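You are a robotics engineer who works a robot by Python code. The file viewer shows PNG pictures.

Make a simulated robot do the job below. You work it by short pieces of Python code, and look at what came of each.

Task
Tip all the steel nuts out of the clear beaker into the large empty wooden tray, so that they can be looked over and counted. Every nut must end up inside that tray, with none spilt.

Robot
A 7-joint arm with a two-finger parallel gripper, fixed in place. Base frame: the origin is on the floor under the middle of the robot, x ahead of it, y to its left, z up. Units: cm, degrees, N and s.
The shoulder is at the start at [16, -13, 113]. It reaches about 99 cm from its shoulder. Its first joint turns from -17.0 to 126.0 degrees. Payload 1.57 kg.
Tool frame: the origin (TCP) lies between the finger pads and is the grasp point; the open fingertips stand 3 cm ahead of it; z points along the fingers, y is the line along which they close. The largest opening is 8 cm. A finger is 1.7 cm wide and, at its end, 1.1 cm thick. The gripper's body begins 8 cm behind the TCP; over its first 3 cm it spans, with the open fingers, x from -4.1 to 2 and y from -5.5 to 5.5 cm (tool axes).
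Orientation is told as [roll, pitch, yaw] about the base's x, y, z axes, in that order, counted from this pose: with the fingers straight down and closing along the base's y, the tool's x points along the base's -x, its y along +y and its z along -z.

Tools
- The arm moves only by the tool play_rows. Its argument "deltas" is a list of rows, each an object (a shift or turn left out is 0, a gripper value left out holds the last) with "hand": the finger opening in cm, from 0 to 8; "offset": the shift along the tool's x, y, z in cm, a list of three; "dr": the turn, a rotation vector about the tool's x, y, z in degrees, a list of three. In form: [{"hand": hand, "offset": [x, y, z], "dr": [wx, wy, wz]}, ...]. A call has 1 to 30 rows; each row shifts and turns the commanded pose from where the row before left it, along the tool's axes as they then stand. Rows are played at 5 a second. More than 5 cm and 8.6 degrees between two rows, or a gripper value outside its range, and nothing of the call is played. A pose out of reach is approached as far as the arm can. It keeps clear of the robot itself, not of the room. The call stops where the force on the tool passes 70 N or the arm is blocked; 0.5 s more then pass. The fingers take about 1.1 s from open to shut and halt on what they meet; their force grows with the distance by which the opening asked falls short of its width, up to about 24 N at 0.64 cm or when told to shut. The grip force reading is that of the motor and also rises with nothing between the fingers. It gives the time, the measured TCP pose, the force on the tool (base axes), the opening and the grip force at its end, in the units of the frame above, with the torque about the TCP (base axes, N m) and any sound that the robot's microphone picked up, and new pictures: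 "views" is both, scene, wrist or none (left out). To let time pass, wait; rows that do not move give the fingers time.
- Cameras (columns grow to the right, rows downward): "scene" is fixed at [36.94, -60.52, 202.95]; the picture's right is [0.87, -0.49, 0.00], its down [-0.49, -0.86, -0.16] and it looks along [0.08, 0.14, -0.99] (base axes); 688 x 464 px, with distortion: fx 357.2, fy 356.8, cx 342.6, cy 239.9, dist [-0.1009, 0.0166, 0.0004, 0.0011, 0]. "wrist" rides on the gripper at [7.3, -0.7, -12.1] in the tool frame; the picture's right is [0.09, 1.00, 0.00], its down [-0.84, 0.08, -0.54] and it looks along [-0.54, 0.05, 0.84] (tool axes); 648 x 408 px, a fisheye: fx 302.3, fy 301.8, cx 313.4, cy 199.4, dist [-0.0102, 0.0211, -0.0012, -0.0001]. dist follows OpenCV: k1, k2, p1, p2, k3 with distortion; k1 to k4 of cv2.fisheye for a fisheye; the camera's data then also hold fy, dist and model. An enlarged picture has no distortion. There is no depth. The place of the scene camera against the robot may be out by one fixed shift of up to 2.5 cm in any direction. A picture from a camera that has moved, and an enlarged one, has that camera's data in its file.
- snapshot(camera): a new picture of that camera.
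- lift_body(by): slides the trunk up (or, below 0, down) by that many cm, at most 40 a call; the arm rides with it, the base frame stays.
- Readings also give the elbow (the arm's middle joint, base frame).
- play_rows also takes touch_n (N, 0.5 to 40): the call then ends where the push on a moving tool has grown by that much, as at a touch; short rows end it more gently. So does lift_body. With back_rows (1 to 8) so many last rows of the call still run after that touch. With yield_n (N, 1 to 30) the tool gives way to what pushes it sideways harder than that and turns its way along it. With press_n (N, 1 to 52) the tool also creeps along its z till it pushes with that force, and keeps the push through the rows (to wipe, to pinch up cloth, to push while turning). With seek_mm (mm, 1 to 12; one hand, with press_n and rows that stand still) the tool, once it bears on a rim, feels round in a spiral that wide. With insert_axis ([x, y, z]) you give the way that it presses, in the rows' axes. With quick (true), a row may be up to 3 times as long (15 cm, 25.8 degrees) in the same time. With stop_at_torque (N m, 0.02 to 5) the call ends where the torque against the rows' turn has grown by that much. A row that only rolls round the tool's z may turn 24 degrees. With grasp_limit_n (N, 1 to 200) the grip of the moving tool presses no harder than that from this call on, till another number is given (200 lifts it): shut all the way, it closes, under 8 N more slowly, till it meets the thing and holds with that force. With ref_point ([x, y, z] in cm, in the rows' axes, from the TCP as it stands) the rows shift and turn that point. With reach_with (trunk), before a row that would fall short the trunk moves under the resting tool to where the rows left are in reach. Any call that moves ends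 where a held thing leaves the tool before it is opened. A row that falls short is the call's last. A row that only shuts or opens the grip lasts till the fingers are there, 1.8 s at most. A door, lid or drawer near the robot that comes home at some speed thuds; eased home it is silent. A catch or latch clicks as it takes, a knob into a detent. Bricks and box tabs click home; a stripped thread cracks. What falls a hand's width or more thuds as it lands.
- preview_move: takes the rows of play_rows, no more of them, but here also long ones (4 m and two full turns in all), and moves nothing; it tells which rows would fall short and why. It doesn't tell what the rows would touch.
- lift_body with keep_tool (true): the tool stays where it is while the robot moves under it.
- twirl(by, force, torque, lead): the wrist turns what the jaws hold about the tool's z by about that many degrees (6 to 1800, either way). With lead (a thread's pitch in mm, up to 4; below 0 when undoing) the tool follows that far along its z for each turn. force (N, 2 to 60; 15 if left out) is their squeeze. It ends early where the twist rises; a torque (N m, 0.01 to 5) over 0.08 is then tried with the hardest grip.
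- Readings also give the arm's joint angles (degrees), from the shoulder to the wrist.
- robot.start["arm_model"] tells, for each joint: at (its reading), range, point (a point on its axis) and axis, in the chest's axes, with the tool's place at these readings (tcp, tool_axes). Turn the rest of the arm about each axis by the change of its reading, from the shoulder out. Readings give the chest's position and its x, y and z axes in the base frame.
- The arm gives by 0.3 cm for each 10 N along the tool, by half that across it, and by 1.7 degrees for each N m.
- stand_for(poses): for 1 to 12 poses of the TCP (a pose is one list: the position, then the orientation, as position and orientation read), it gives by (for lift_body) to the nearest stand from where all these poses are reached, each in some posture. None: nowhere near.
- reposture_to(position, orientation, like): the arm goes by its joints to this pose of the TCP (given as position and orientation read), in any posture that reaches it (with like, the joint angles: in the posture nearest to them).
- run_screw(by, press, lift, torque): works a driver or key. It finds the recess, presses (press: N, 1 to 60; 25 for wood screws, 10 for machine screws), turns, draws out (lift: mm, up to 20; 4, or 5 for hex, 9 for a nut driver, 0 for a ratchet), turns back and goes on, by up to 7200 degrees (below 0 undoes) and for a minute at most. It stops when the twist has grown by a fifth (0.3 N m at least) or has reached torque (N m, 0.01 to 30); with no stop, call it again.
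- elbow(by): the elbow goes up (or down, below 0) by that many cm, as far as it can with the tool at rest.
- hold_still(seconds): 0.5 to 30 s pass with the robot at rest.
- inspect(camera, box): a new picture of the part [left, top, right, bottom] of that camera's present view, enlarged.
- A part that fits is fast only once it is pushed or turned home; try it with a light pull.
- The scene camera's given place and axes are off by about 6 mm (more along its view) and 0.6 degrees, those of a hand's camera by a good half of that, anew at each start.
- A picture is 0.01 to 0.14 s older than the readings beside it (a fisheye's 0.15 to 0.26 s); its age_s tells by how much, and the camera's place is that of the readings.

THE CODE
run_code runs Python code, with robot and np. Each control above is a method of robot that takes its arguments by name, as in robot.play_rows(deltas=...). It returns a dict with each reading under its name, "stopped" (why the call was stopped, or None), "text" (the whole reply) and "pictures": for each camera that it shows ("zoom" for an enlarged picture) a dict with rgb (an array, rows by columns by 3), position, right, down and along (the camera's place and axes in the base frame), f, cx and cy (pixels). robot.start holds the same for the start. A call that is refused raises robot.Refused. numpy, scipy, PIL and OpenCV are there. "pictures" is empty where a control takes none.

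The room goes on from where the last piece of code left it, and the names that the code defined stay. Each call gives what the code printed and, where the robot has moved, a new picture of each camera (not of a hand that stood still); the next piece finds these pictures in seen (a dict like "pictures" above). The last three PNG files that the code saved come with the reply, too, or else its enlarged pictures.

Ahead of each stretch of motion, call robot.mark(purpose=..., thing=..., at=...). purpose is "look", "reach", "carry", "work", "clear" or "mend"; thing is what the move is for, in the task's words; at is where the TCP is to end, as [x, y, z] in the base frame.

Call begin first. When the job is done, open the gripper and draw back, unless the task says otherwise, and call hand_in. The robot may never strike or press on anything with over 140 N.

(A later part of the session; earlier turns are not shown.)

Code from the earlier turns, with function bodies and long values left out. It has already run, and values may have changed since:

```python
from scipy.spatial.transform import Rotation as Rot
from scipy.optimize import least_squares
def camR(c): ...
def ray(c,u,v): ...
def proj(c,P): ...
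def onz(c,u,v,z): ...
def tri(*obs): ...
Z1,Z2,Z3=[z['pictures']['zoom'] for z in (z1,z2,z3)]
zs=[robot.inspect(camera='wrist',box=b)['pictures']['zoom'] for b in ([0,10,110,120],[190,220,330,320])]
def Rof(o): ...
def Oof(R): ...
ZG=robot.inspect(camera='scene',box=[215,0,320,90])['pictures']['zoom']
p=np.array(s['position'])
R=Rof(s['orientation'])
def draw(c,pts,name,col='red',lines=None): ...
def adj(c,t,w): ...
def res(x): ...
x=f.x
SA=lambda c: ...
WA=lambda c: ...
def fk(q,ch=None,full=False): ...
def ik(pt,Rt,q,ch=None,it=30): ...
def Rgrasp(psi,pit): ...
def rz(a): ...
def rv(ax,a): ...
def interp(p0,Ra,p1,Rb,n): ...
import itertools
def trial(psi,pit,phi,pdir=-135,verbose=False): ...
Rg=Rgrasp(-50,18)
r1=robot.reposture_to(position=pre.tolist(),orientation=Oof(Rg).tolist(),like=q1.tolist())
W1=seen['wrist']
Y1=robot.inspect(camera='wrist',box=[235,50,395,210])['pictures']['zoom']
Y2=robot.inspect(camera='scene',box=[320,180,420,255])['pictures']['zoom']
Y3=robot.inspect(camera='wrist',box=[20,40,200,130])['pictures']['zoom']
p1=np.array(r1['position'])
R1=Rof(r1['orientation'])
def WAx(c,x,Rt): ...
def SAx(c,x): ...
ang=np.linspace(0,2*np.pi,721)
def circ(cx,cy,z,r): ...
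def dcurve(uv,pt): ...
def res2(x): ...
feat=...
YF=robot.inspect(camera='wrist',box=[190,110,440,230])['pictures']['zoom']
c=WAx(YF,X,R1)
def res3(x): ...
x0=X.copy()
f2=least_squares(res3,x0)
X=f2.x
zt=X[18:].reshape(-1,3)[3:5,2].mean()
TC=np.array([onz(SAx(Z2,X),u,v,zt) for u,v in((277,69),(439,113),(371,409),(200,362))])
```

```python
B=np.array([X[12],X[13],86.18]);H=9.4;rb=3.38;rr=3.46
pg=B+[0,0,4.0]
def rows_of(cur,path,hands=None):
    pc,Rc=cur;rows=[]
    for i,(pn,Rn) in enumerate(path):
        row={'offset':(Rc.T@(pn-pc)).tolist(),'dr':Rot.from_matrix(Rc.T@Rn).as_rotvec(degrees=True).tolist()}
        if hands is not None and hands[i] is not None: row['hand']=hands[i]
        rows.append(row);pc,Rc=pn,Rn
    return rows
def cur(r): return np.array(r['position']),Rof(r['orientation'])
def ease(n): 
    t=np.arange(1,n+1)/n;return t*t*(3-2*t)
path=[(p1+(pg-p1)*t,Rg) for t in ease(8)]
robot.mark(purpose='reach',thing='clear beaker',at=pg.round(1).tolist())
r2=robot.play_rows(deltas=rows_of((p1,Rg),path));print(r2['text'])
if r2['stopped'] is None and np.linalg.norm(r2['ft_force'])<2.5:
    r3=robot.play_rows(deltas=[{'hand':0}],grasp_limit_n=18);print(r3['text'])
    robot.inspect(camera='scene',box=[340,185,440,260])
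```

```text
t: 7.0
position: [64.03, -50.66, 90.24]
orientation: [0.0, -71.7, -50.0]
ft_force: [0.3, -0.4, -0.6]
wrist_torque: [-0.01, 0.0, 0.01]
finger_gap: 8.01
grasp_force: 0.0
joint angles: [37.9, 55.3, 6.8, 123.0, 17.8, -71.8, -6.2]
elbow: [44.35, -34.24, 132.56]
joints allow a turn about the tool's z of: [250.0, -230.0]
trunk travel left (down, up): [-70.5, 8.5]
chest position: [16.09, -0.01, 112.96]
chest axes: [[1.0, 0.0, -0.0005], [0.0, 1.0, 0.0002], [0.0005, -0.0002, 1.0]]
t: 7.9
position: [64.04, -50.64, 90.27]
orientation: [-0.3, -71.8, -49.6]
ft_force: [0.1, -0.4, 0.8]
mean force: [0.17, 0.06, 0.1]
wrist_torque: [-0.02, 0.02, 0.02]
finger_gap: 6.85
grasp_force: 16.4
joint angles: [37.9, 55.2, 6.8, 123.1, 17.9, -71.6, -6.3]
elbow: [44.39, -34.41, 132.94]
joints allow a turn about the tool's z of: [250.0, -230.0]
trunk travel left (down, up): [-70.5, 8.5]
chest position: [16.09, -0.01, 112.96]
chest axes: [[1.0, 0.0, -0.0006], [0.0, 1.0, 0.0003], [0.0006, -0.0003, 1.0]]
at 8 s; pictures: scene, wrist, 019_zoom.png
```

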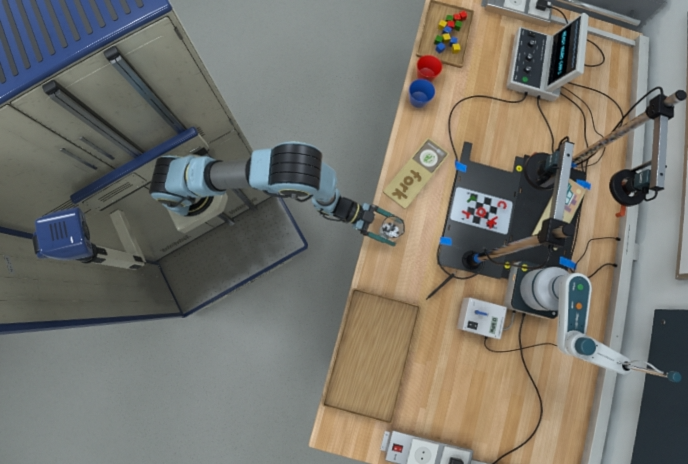

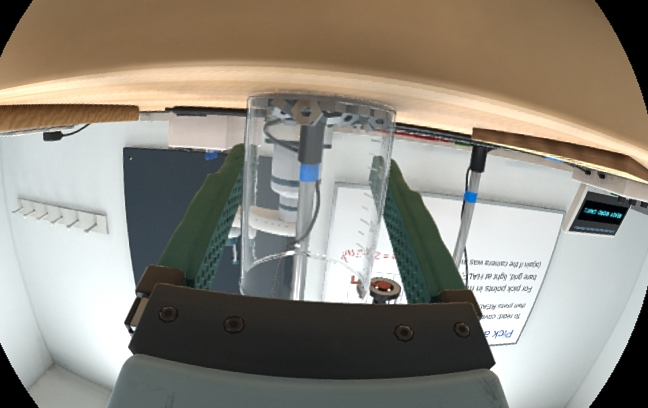

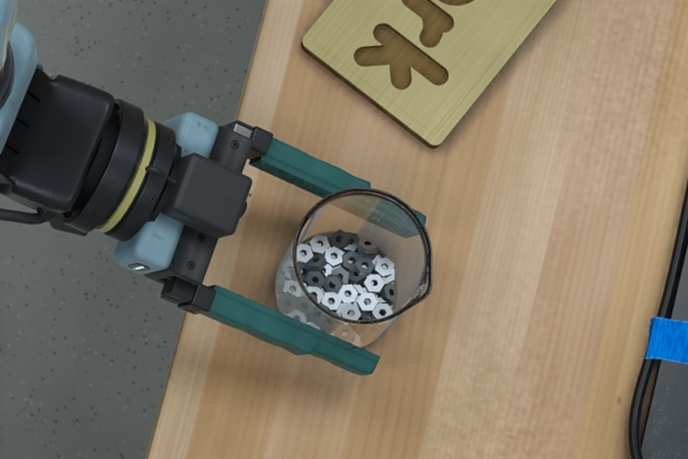

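```python
WG=seen['wrist']
pG,RG=cur(r3);rb=3.45;rr=3.5
a_t=RG.T@[0,0,1.];base_t=RG.T@(B-pG);rim_t=base_t+H*a_t
u_t=np.cross(a_t,[0,1,0]);u_t/=np.linalg.norm(u_t);v_t=np.cross(a_t,u_t)
ring=lambda c,r:np.array([c+r*(np.cos(a)*u_t+np.sin(a)*v_t) for a in ang[::10]])
beak=np.r_[ring(base_t,rb),ring(rim_t,rr)]
fing=np.array([[a,b*yy,z] for a in(-.85,.85) for b in(-1,1) for yy,z in((4.55,3),(4.6,0.3),(5.1,0),(5.2,-6),(5.6,-7))])
body=np.array([v for v in itertools.product((-2.2,2),(-5.5,5.5),(-8,-9.5,-11))]+[v for v in itertools.product((-4.1,),(-2.5,2.5),(-8,-11))]+[[4.8*np.cos(a),4.8*np.sin(a),z] for a in np.arange(0,6.28,.3) for z in(-12,-14,-18,-26)])
camb=np.array([[a,b,z] for a,z in((9,-11),(10.8,-13.7),(5.9,-13),(7.5,-16)) for b in(-3,1.5)])
TCn=TC.mean(0);dl=np.array([.7071,.7071,0]);dn=np.array([.7071,-.7071,0]);ZT=86.18;ZF=86.8
def Rpour(psi,e,roll): return Rgrasp(psi,e)@rz(roll)
def tilt(Rr): a=Rr@a_t;return np.degrees(np.arccos(a[2])),np.degrees(np.arctan2(a[1],a[0]))
def lip_of(Rr):
    a=Rr@a_t;g=np.array([0,0,-1.]);g=g-a*(g@a);return Rr@rim_t+rr*g/np.linalg.norm(g)
def solve(th,e,az=45):
    f=least_squares(lambda v:np.array(tilt(Rpour(v[0],e,v[1])))-[th,az],[-65,-th]);return f.x
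def clear(pp,Rr):
    out=[]
    for M in(beak,fing,body,camb):
        P=pp+M@Rr.T;l=(P-TCn)@dl;n=(P-TCn)@dn
        h=np.where(n<-13.5,0,np.where((abs(l)<17)&(abs(n)<9),ZF,np.where((abs(l)<20)&(abs(n)<12.5),87.75,ZT)))
        out.append((P[:,2]-h).min())
    return np.array(out)
def pourpose(th):
    e=np.interp(th,[80,100,115,140],[14,13,12,7]);psi,roll=solve(th,e,np.interp(th,[80,105,140],[41,45,50]));Rr=Rpour(psi,e,roll)
    L=TCn+dl*np.interp(th,[80,100,125,140],[-2,-2.5,-5.5,-6.5])+dn*0.3;L[2]=ZF+np.interp(th,[80,90,100,108,120,140],[4.3,3.0,2.0,1.7,1.8,2.2])
    return L-lip_of(Rr),Rr,(psi,e,roll)
q=np.array(r3['joint angles'])
pe,Re,(pse,ee,re)=pourpose(80)
n=24;carry=[]
sm=lambda t:(lambda u:u*u*(3-2*u))(np.clip(t,0,1))
for k in range(1,n+1):
    t=k/n;h=sm((t-.08)/.80);ro=sm((t-.38)/.62)
    pp=pG+(pe-pG)*h;pp[2]=pG[2]+8*sm(t/.33)+(pe[2]-pG[2]-8)*sm((t-.55)/.45)
    carry.append((pp,Rpour(-50+(pse+50)*h,18+(ee-18)*ro,re*ro)))
for a in carry:
    q,e=ik(*a,q);print(a[0],np.round(tilt(a[1])),clear(*a),q.round())
for th in range(80,141,5):
    a=pourpose(th);q,e=ik(*a[:2],q);print(th,a[0],np.round(a[2]),clear(*a[:2]),q.round())
print(robot.preview_move(deltas=rows_of((pG,RG),carry+[pourpose(t)[:2] for t in(90,100,110,120,130,140)]))['text'])
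```

```text
[ 64.04 -50.64  90.62] [  0. 155.] [ 0.34  2.7   5.01 84.58] [ 38.  55.   7. 123.  18. -72.  -6.]
[ 64.04 -50.64  91.54] [  0. 155.] [ 1.26  3.63  5.93 85.5 ] [ 38.  54.   7. 124.  18. -71.  -6.]
[ 63.76 -50.97  92.84] [  0. 155.] [ 2.56  4.93  7.23 86.81] [ 38.  52.   7. 125.  18. -70.  -7.]
[ 63.04 -51.84  94.33] [  0. 155.] [ 4.05  6.42  8.72 88.29] [ 39.  49.   6. 126.  17. -68.  -7.]
[ 61.93 -53.16  95.81] [  0. 154.] [ 5.53  7.89 10.2  89.77] [ 41.  47.   6. 126.  16. -67.  -6.]
[ 60.48 -54.89  97.09] [  0. 153.] [ 6.8   9.17 11.48 91.05] [ 43.  45.   5. 127.  14. -65.  -6.]
[ 58.74 -56.97  97.97] [  0. 152.] [ 7.69 10.06 12.36 91.93] [ 46.  44.   4. 127.  11. -64.  -5.]
[ 56.76 -59.32  98.27] [  0. 151.] [ 7.99 10.35 12.66 92.23] [ 48.  43.   3. 127.   8. -63.  -4.]
[ 54.61 -61.9   98.27] [  0. 150.] [ 7.99 10.35 12.66 92.23] [ 51.  44.   2. 126.   5. -62.  -2.]
[ 52.32 -64.63  98.27] [ 1. 53.] [ 6.45  9.68 11.16 92.2 ] [ 54.  44.   0. 125.   2. -61.  -1.]
[ 49.96 -67.45  98.27] [ 3. 40.] [ 6.29 10.02 11.41 92.11] [ 57.  45.  -2. 123.  -2. -59.  -2.]
[ 47.56 -70.31  98.27] [ 8. 37.] [ 6.    8.19 11.8  92.02] [ 59.  45.  -5. 120.  -5. -58.  -3.]
[ 45.2  -73.13  98.27] [13. 36.] [ 6.68  8.73  9.77 92.  ] [ 60.  46.  -7. 118.  -9. -57.  -6.]
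[ 42.91 -75.87  98.2 ] [20. 36.] [ 6.36  8.19  9.54 92.05] [ 61.  48. -11. 115. -11. -57.  -9.]
[ 40.74 -78.45  97.93] [28. 36.] [ 5.89  7.45  8.67 92.1 ] [ 62.  50. -14. 111. -14. -56. -13.]
[ 38.76 -80.81  97.5 ] [35. 36.] [ 5.35  6.57  7.68 92.21] [ 62.  52. -17. 108. -16. -56. -18.]
[ 37.01 -82.9   96.97] [44. 36.] [ 4.79  5.64  6.67 92.41] [ 62.  55. -20. 105. -17. -56. -23.]
[ 35.55 -84.65  96.36] [52. 37.] [ 4.27  4.73  5.71 92.72] [ 62.  57. -23. 102. -18. -57. -27.]
[ 34.42 -85.99  95.72] [59. 38.] [ 3.82  3.88  4.84 93.09] [ 61.  60. -26.  99. -18. -57. -32.]
[ 33.69 -86.87  95.1 ] [66. 38.] [ 3.44  3.14  4.11 93.43] [ 60.  62. -29.  97. -18. -58. -37.]
[ 33.39 -87.23  94.55] [72. 39.] [ 3.13  2.53  3.14 11.68] [ 59.  64. -31.  96. -17. -59. -41.]
[ 33.39 -87.23  94.09] [76. 40.] [ 2.91  2.07  2.72 11.94] [ 58.  65. -33.  96. -16. -60. -44.]
[ 33.39 -87.23  93.79] [79. 41.] [ 2.77  1.78  2.45 12.09] [ 58.  66. -34.  96. -15. -60. -47.]
[ 33.39 -87.23  93.68] [80. 41.] [ 2.72  1.68  2.36 12.14] [ 58.  66. -34.  96. -15. -60. -48.]
80 [ 33.39 -87.23  93.68] [-65.  14. -84.] [ 2.72  1.68  2.36 12.14] [ 58.  66. -34.  96. -15. -60. -48.]
85 [ 33.53 -87.22  93.53] [-66.  14. -89.] [ 2.88  1.59  2.32 12.77] [ 56.  67. -36.  96. -14. -61. -51.]
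90 [ 33.71 -87.17  93.36] [-66.  14. -95.] [3.   1.38 2.3  9.  ] [ 55.  68. -37.  96. -13. -61. -55.]
95 [ 33.92 -87.09  93.31] [ -67.   13. -100.] [2.5  1.32 2.1  9.73] [ 53.  69. -39.  96. -11. -61. -59.]
100 [ 34.14 -86.97  93.23] [ -67.   13. -105.] [ 2.    1.26  1.89 10.44] [ 51.  70. -41.  96.  -9. -61. -63.]
105 [ 34.05 -87.16  93.43] [ -68.   13. -111.] [ 1.81  1.53  1.99 11.41] [ 50.  71. -43.  96.  -8. -61. -67.]
110 [ 33.97 -87.31  93.69] [ -69.   12. -116.] [ 1.72  1.89  2.2  12.43] [ 48.  72. -45.  96.  -6. -60. -71.]
115 [ 33.9  -87.43  94.04] [ -70.   12. -122.] [ 1.76  2.4   2.56 11.96] [ 47.  73. -47.  96.  -4. -60. -75.]
120 [ 33.84 -87.52  94.35] [ -72.   11. -127.] [ 1.8   2.91  2.8  12.84] [ 45.  75. -49.  96.  -2. -59. -78.]
125 [ 33.79 -87.59  94.68] [ -73.   10. -132.] [ 1.9   3.48  3.11 13.57] [ 43.  76. -51.  97.   1. -59. -82.]
130 [ 33.93 -87.45  94.96] [ -75.    9. -138.] [ 2.    4.04  3.43 14.11] [ 41.  77. -53.  97.   4. -58. -86.]
135 [ 34.07 -87.29  95.19] [ -77.    8. -143.] [ 2.1   4.59  3.75 14.59] [ 39.  79. -55.  97.   8. -56. -91.]
140 [ 34.2  -87.12  95.38] [ -79.    7. -149.] [ 2.2   5.14  4.08 13.43] [ 37.  81. -57.  98.  12. -53. -96.]
every row is in reach
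at 8 s; pictures: scene, wrist
```

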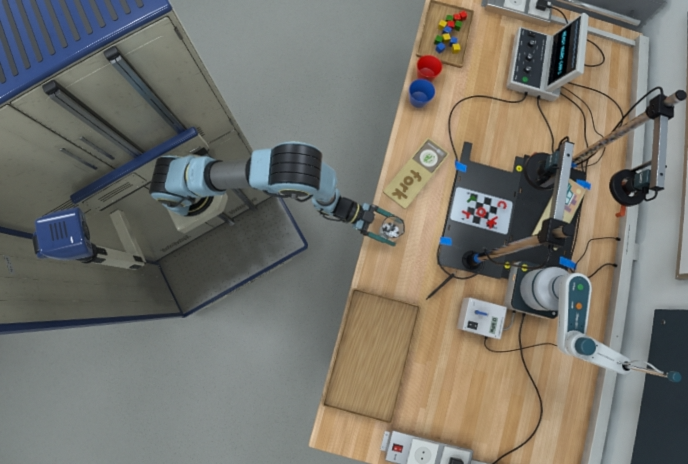

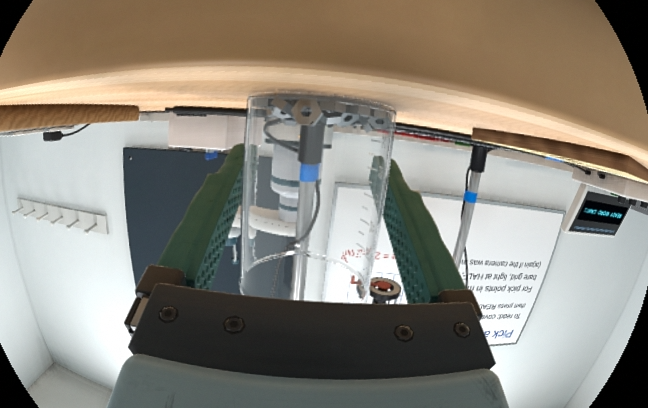

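```python
n=28;carry=[]
for k in range(1,n+1):
    t=k/n;h=sm((t-.08)/.76);ro=sm((t-.38)/.62)
    pp=pG+(pe-pG)*h;pp[2]=pG[2]+8*sm(t/.33)+(pe[2]-pG[2]-8)*sm((t-.55)/.45)
    carry.append((pp,Rpour(-50+(pse+50)*h,18+(ee-18)*ro,re*ro)))
robot.mark(purpose='carry',thing='clear beaker of steel nuts',at=pe.round(1).tolist())
r4=robot.play_rows(deltas=rows_of((pG,RG),carry));print(r4['text'])
print(tilt(cur(r4)[1]),clear(*cur(r4)),pe)
V1=robot.inspect(camera='scene',box=[290,280,450,430])['pictures']['zoom']
V2=robot.inspect(camera='wrist',box=[200,70,480,320])['pictures']['zoom']
```

```text
t: 14.1
position: [33.25, -87.16, 93.69]
orientation: [-76.1, -6.1, 23.0]
ft_force: [-0.6, 0.4, -2.5]
wrist_torque: [0.02, -0.04, 0.01]
finger_gap: 6.86
grasp_force: 16.5
joint angles: [57.5, 66.1, -34.0, 96.4, -15.1, -60.7, -47.4]
elbow: [34.95, -45.98, 126.48]
joints allow a turn about the tool's z of: [320.0, -160.0]
trunk travel left (down, up): [-70.5, 8.5]
chest position: [16.07, -0.06, 112.98]
chest axes: [[1.0, 0.0, -0.0004], [0.0, 1.0, 0.0007], [0.0004, -0.0007, 1.0]]
(np.float64(79.7972403147618), np.float64(40.91806197931414)) [ 2.72  1.69  2.33 12.08] [ 33.39 -87.23  93.68]
at 14 s; pictures: scene, wrist, 024_zoom.png, 025_zoom.png
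```

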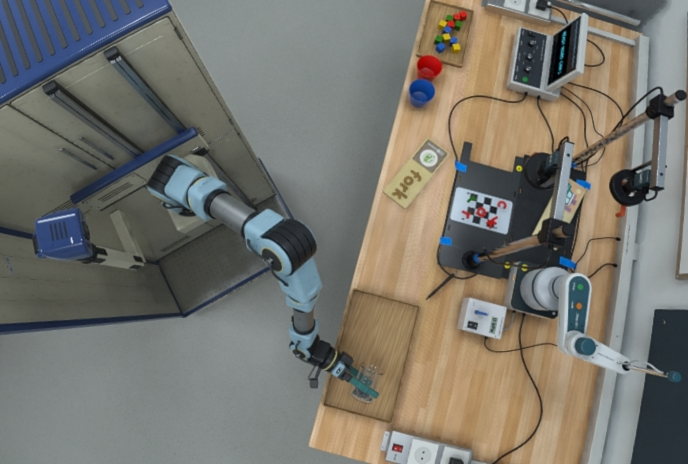

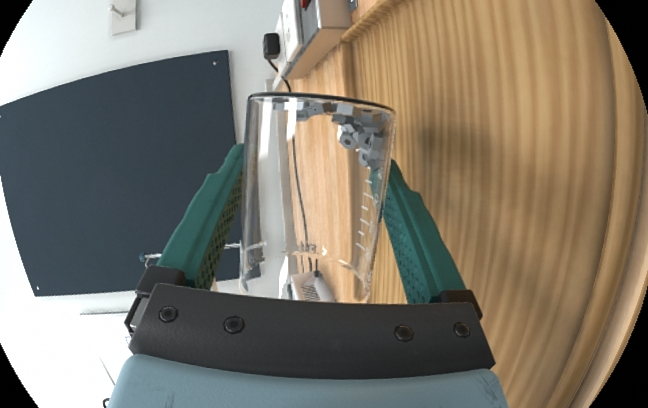

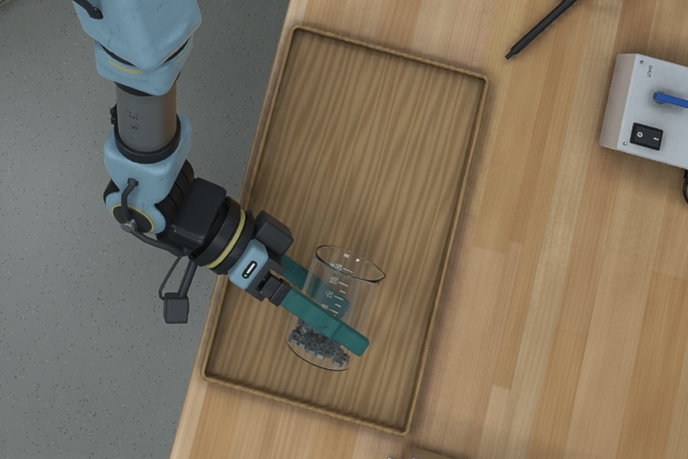

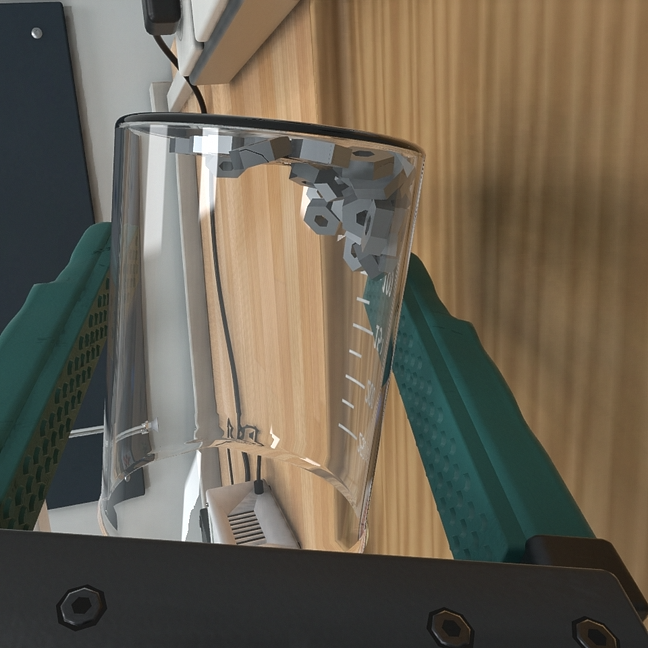

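```python
ths=list(np.linspace(80,96,9)[1:])+list(np.linspace(96,113,23)[1:])
path=[pourpose(t)[:2] for t in ths]
robot.mark(purpose='work',thing='tip the steel nuts into the large wooden tray',at=pourpose(135)[0].round(1).tolist())
r5=robot.play_rows(deltas=rows_of((pe,Re),path));print(r5['text'])
print(tilt(cur(r5)[1]),clear(*cur(r5)),path[-1][0])
V1=robot.inspect(camera='scene',box=[290,280,450,430])['pictures']['zoom']
V2=robot.inspect(camera='wrist',box=[200,70,480,320])['pictures']['zoom']
```

```text
t: 20.4
position: [33.9, -87.39, 93.78]
orientation: [-76.5, 28.6, 26.5]
ft_force: [1.0, -0.1, -1.0]
wrist_torque: [0.02, 0.01, 0.0]
finger_gap: 6.88
grasp_force: 17.1
joint angles: [47.0, 72.9, -46.6, 96.7, -4.8, -60.2, -72.8]
elbow: [40.77, -43.71, 122.36]
joints allow a turn about the tool's z of: [360.0, -120.0]
trunk travel left (down, up): [-70.5, 8.5]
chest position: [16.08, -0.05, 112.97]
chest axes: [[1.0, 0.0, -0.0004], [0.0, 1.0, 0.0006], [0.0004, -0.0006, 1.0]]
(np.float64(112.91294776311707), np.float64(45.7264095895745)) [ 1.62  2.07  2.23 11.81] [ 33.92 -87.38  93.91]
at 21 s; pictures: scene, wrist, 028_zoom.png, 029_zoom.png
```

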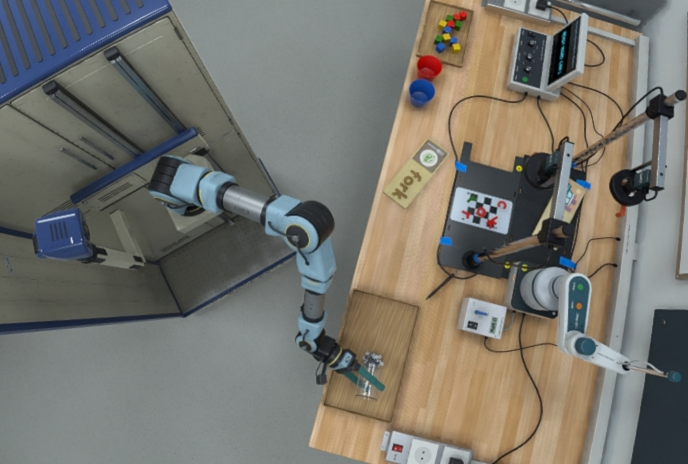

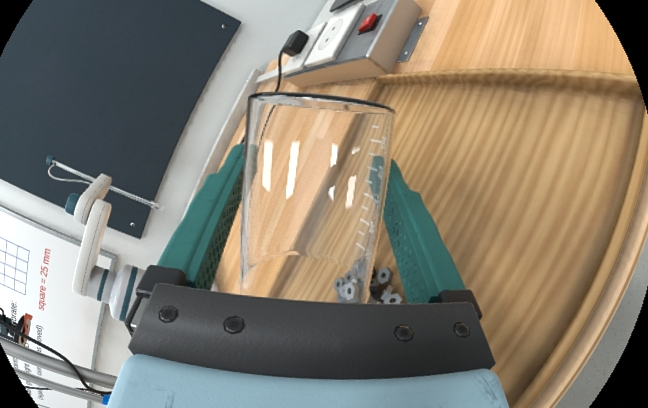

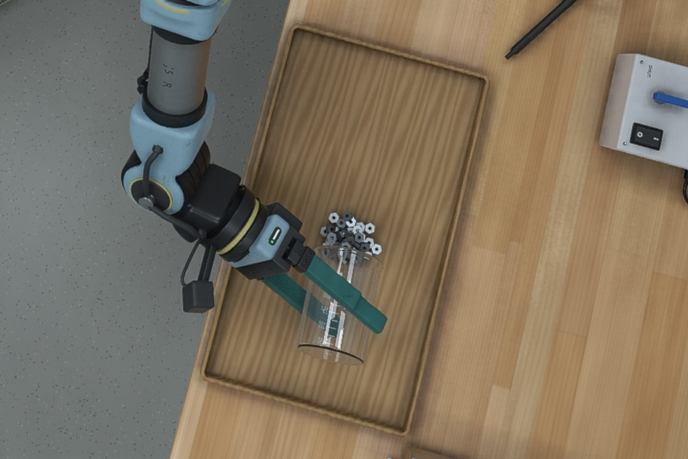

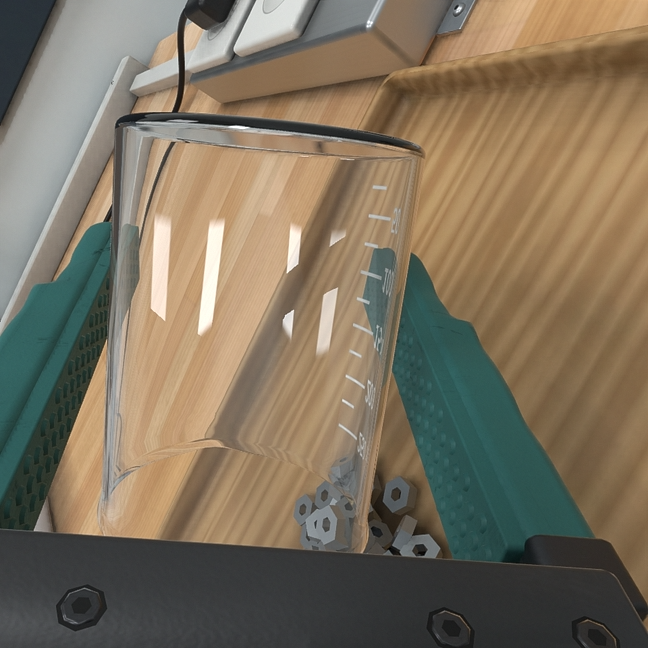

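```python
last=path[-1]
path=[pourpose(113+14*t)[:2] for t in ease(10)]
robot.mark(purpose='work',thing='tip the last steel nuts into the large wooden tray',at=path[-1][0].round(1).tolist())
r6=robot.play_rows(deltas=rows_of(last,path));print(r6['text'])
last=path[-1]
V1=robot.inspect(camera='scene',box=[325,325,425,405])['pictures']['zoom']
V2=robot.inspect(camera='wrist',box=[200,70,480,320])['pictures']['zoom']
```

```text
t: 23.1
position: [33.82, -87.36, 94.75]
orientation: [-76.7, 43.6, 25.9]
ft_force: [-0.4, 0.2, -1.1]
wrist_torque: [0.0, 0.01, -0.01]
finger_gap: 6.83
grasp_force: 15.9
joint angles: [42.4, 76.5, -52.5, 97.1, 1.6, -58.7, -83.4]
elbow: [43.13, -42.16, 119.92]
joints allow a turn about the tool's z of: [360.0, -110.0]
trunk travel left (down, up): [-70.5, 8.5]
chest position: [16.08, -0.05, 112.98]
chest axes: [[1.0, 0.0, -0.0004], [0.0, 1.0, 0.0006], [0.0004, -0.0006, 1.0]]
at 23 s; pictures: scene, wrist, 032_zoom.png, 033_zoom.png
```

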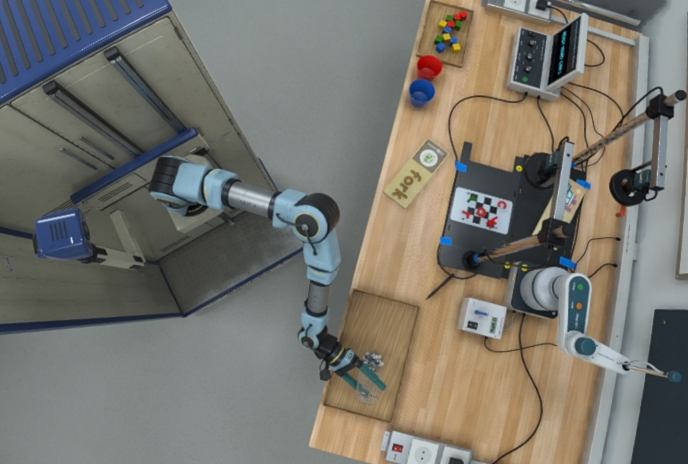

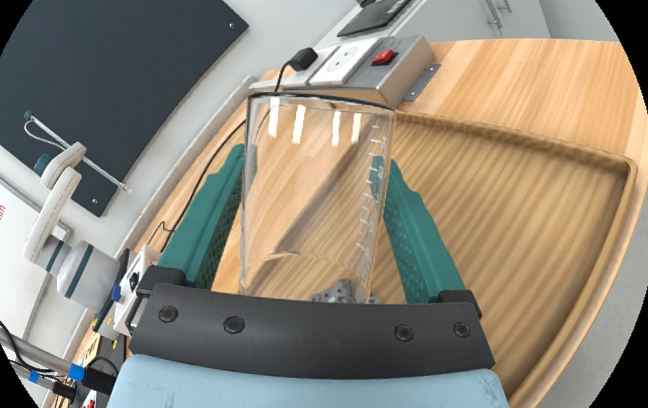

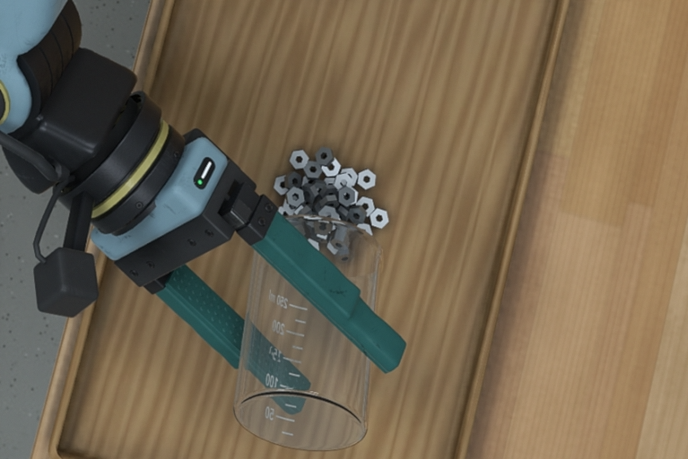

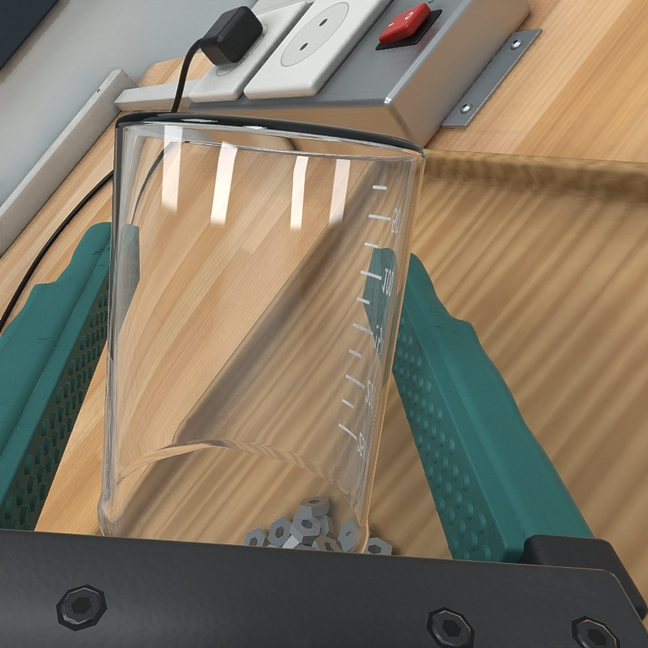

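```python
V3=robot.inspect(camera='wrist',box=[290,230,400,320])['pictures']['zoom']
p6,R6=cur(r6)
draw(WAx(V3,X,R6),np.r_[[p6+lip_of(R6)],p6+ring(rim_t,rr)[::6]@R6.T],'a.png')
ps,Rs,(pss,es,rs)=pourpose(127)
pA=pG+[0,0,0.6]
n=30;back=[]
def trap(t,a=.2):
    t=np.clip(t,0,1);v=1/(1-a)
    return v*t*t/(2*a) if t<a else (1-v*(1-t)**2/(2*a) if t>1-a else v*(t-a/2))
for k in range(1,n+1):
    t=k/n;h=sm((t-.25)/.62);ro=trap((t-.03)/.67,.15)
    pp=ps+(pA-ps)*h;pp[2]=ps[2]+(98.2-ps[2])*sm(t/.22)+(pA[2]-98.2)*sm((t-.70)/.30)
    back.append((pp,Rpour(pss+(-50-pss)*sm(t/.85),es+(18.2-es)*ro,rs*(1-ro))))
rows=rows_of(last,back)
print(max(np.linalg.norm(r_['dr']) for r_ in rows),max(np.linalg.norm(r_['offset']) for r_ in rows),Rot.from_matrix(back[-1][1]@RG.T).magnitude()*57.3)
for a in back: print(a[0],np.round(tilt(a[1])[0]),clear(*a),((a[0]+camb@a[1].T-TCn)@dn).max().round(1))
print(robot.preview_move(deltas=rows)['text'])
```

```text
7.77319631053959 3.8374603620539585 0.14835738666509252
[ 33.84 -87.54  95.01] 127.0 [ 2.15  3.91  3.45 14.  ] -10.0
[ 33.84 -87.54  95.54] 126.0 [ 2.74  4.38  3.94 14.42] -10.1
[ 33.84 -87.54  96.27] 122.0 [ 3.62  4.92  4.58 14.8 ] -10.4
[ 33.84 -87.54  97.03] 116.0 [ 4.71  5.45  5.26 15.01] -10.9
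[ 33.84 -87.54  97.7 ] 109.0 [ 5.82  5.91  5.93 15.84] -11.4
[ 33.84 -87.54  98.12] 101.0 [ 6.79  6.21  6.77 15.15] -11.8
[ 33.84 -87.54  98.2 ] 94.0 [ 7.49  6.26  7.09 14.1 ] -12.1
[ 33.91 -87.46  98.2 ] 86.0 [ 7.65  6.31  7.13 12.98] -12.5
[ 34.4  -86.86  98.2 ] 79.0 [ 7.18  6.22  7.01 11.89] -12.8
[ 35.33 -85.72  98.2 ] 71.0 [ 6.78  6.22  6.98 15.07] -13.1
[ 36.65 -84.11  98.2 ] 64.0 [ 6.46  6.29  7.06 13.9 ] -13.5
[ 38.29 -82.1   98.2 ] 56.0 [ 6.22  6.45  7.26 94.97] -13.8
[ 40.2  -79.77  98.2 ] 49.0 [ 6.08  6.69  7.55 94.04] -14.2
[ 42.33 -77.17  98.2 ] 41.0 [ 6.02  7.    7.54 93.27] -14.5
[ 44.61 -74.38  98.2 ] 34.0 [ 6.06  7.38  8.02 92.66] -14.8
[ 47.   -71.46  98.2 ] 26.0 [ 6.19  7.47  8.58 92.22] -15.0
[ 49.43 -68.49  98.2 ] 19.0 [ 5.46  8.92 10.78 91.98] -15.3
[ 51.85 -65.54  98.2 ] 11.0 [ 6.4   9.44 11.48 91.93] -15.6
[ 54.2  -62.67  98.2 ] 5.0 [ 7.65  9.12 11.48 92.04] -15.9
[ 56.43 -59.94  98.2 ] 1.0 [ 7.86 10.18 12.49 92.17] -16.2
[ 58.47 -57.44  98.2 ] 0.0 [ 7.92 10.28 12.62 92.22] -16.5
[ 60.29 -55.23  97.95] 0.0 [ 7.67 10.02 12.37 91.97] -16.8
[ 61.8  -53.37  97.27] 0.0 [ 7.    9.35 11.69 91.29] -17.1
[ 62.97 -51.94  96.3 ] 0.0 [ 6.02  8.38 10.72 90.32] -17.3
[ 63.74 -51.01  95.14] 0.0 [ 4.87  7.22  9.56 89.16] -17.4
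[ 64.04 -50.64  93.93] 0.0 [ 3.65  6.    8.35 87.95] -17.5
[ 64.04 -50.64  92.77] 0.0 [ 2.49  4.85  7.19 86.79] -17.5
[ 64.04 -50.64  91.8 ] 0.0 [ 1.52  3.87  6.21 85.81] -17.5
[ 64.04 -50.64  91.12] 0.0 [ 0.85  3.2   5.54 85.14] -17.5
[ 64.04 -50.64  90.87] 0.0 [ 0.59  2.95  5.29 84.89] -17.5
every row is in reach
at 23 s; pictures: scene, wrist, a.png
```

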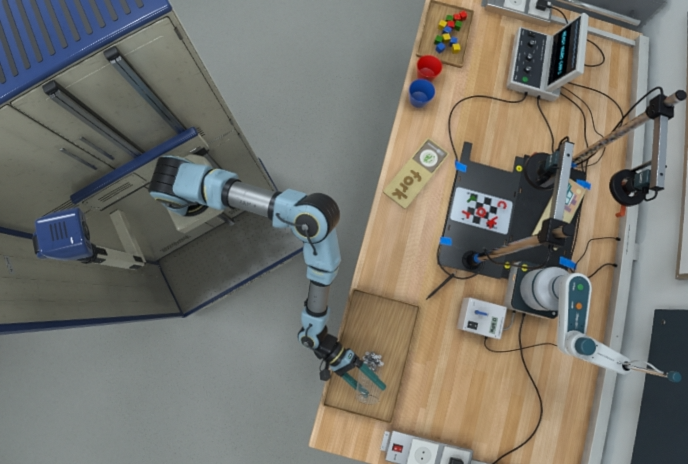

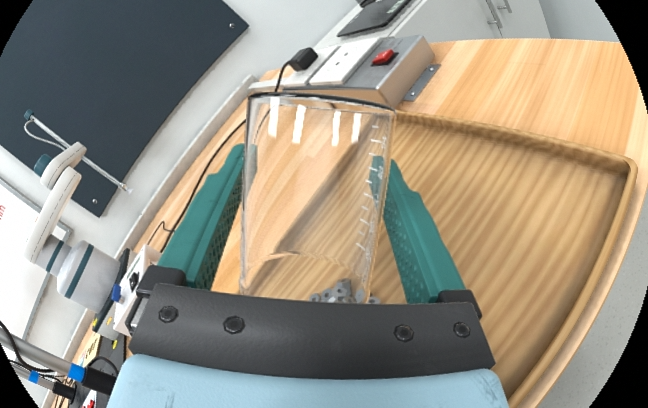

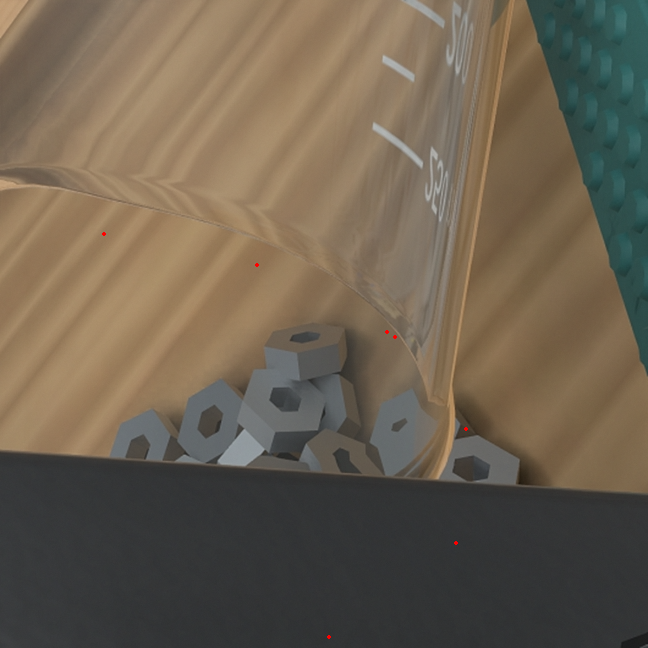

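```python
robot.mark(purpose='carry',thing='empty clear beaker',at=pG.round(1).tolist())
r7=robot.play_rows(deltas=rows);print(r7['text'])
if r7['stopped'] is None and np.linalg.norm(np.array(r7['position'])-pA)<0.6:
    pb,Rb=back[-1];dz=r7['position'][2]-pG[2]+0.15
    r8=robot.play_rows(deltas=rows_of(back[-1],[(pb-[0,0,dz*t],Rb) for t in(.45,.8,1)]),touch_n=3);print(r8['text'])
V1=robot.inspect(camera='scene',box=[290,280,450,430])['pictures']['zoom']
V2=robot.inspect(camera='wrist',box=[220,60,420,200])['pictures']['zoom']
```

```text
t: 29.4
position: [63.94, -50.62, 90.89]
orientation: [0.4, -71.8, -50.7]
ft_force: [0.3, 0.5, -1.7]
wrist_torque: [0.02, 0.0, 0.03]
finger_gap: 6.83
grasp_force: 15.8
joint angles: [37.5, 54.2, 6.6, 123.6, 18.3, -71.2, -5.9]
elbow: [44.28, -33.49, 133.67]
joints allow a turn about the tool's z of: [250.0, -230.0]
trunk travel left (down, up): [-70.5, 8.5]
chest position: [16.09, -0.01, 112.98]
chest axes: [[1.0, 0.0, -0.0006], [0.0, 1.0, 0.0003], [0.0006, -0.0003, 1.0]]
t: 30.4
position: [64.09, -50.52, 90.24]
orientation: [0.3, -71.8, -50.6]
ft_force: [0.3, -0.9, -0.2]
wrist_torque: [-0.03, 0.06, 0.01]
finger_gap: 6.83
grasp_force: 16.3
joint angles: [37.3, 55.3, 6.5, 123.0, 18.4, -71.7, -5.9]
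elbow: [44.29, -34.02, 132.78]
joints allow a turn about the tool's z of: [250.0, -230.0]
trunk travel left (down, up): [-70.5, 8.5]
chest position: [16.09, -0.01, 112.99]
chest axes: [[1.0, 0.0, -0.0005], [0.0, 1.0, 0.0002], [0.0005, -0.0002, 1.0]]
at 30 s; pictures: scene, wrist, 040_zoom.png, 041_zoom.png
```

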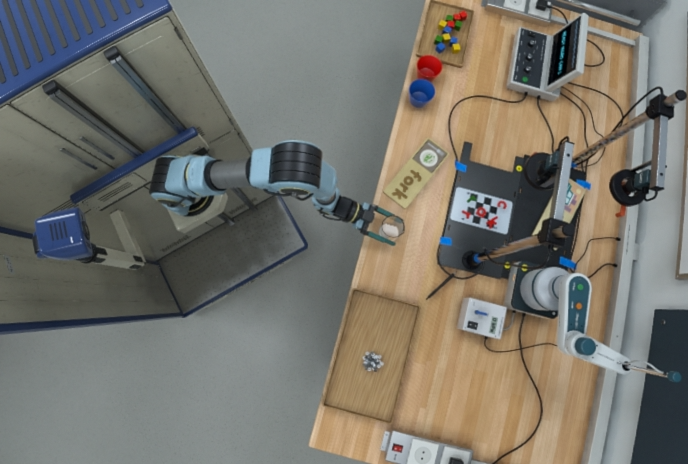

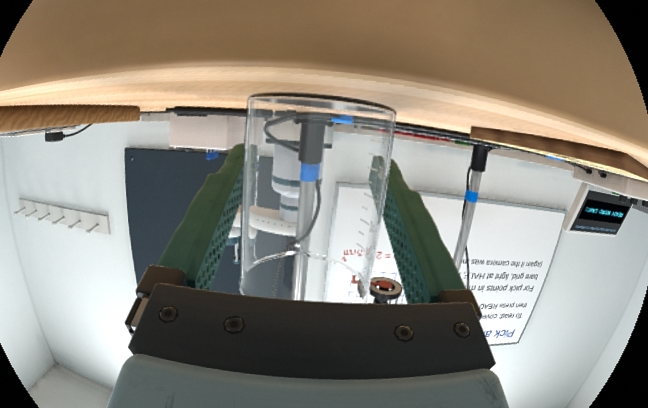

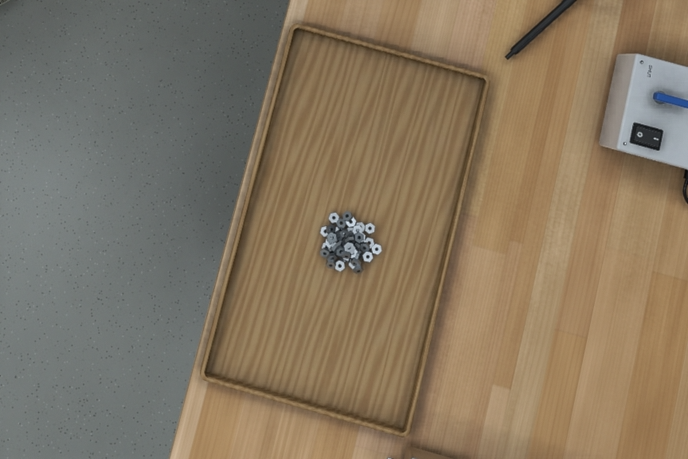

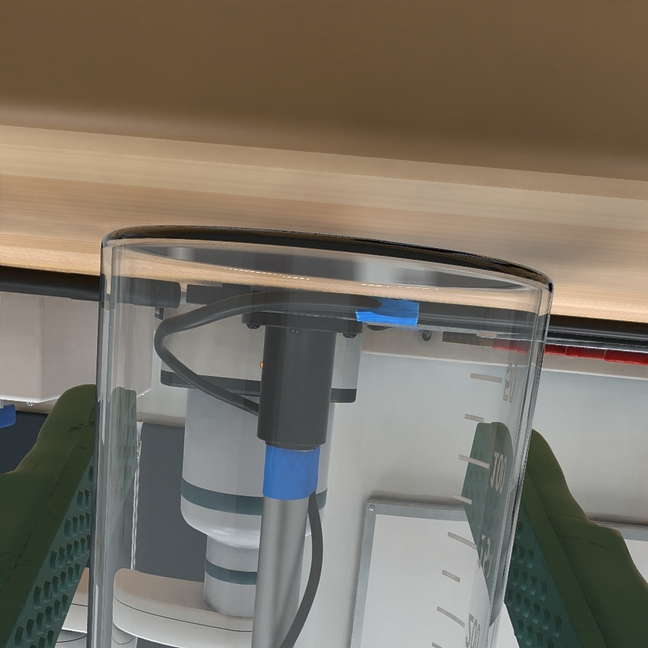

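```python
p8,R8=cur(r8);pend=p8-R8[:,2]*12+[0,0,4]
robot.mark(purpose='clear',thing='empty clear beaker',at=pend.round(1).tolist())
path=[(p8-R8[:,2]*12*t+np.array([0,0,4])*t*t,R8) for t in ease(8)]
r9=robot.play_rows(deltas=[{'hand':8}]+rows_of((p8,R8),path));print(r9['text'])
robot.inspect(camera='scene',box=[330,180,440,265])
robot.inspect(camera='scene',box=[230,240,500,464])
robot.inspect(camera='scene',box=[325,325,425,400])
```

```text
t: 32.8
position: [56.76, -41.96, 97.79]
orientation: [0.4, -71.8, -50.5]
ft_force: [-0.1, -0.3, 0.1]
wrist_torque: [-0.01, 0.01, 0.03]
finger_gap: 8.0
grasp_force: 0.0
joint angles: [34.0, 41.4, 9.9, 144.6, 24.9, -79.6, -3.7]
elbow: [40.89, -28.98, 140.72]
joints allow a turn about the tool's z of: [270.0, -200.0]
trunk travel left (down, up): [-70.5, 8.5]
chest position: [16.09, 0.01, 112.98]
chest axes: [[1.0, 0.0, -0.0005], [0.0, 1.0, 0.0001], [0.0005, -0.0001, 1.0]]
at 33 s; pictures: scene, wrist, 044_zoom.png, 045_zoom.png, 046_zoom.png
```

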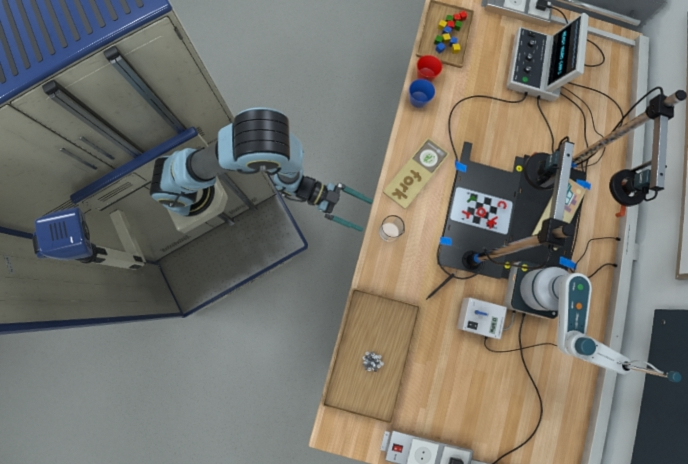

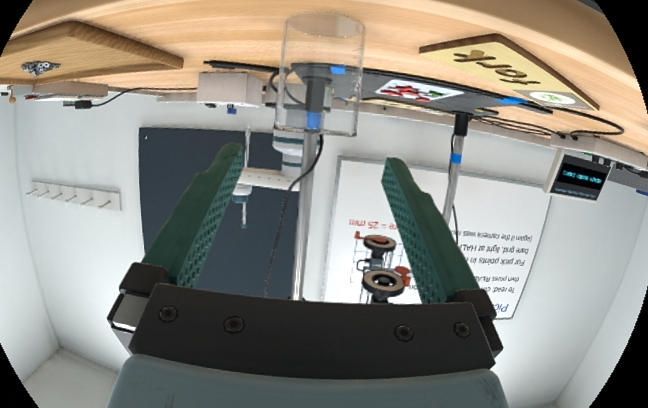

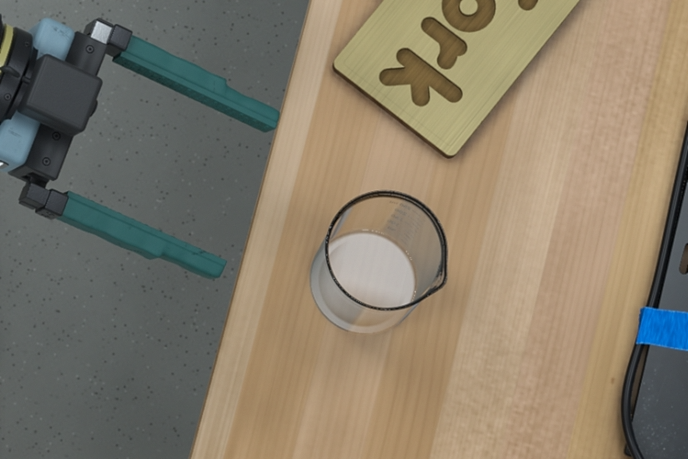

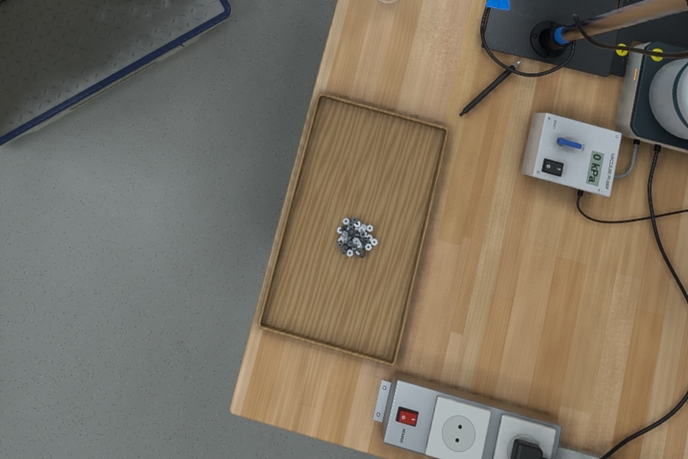

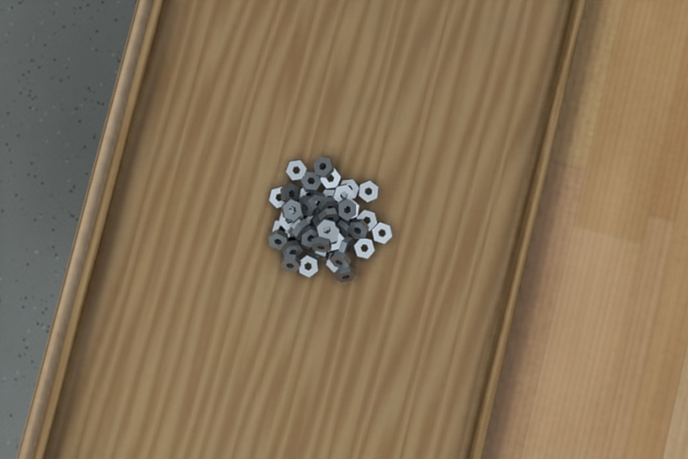

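Request:
hand_in()

```text
Handed in.
```

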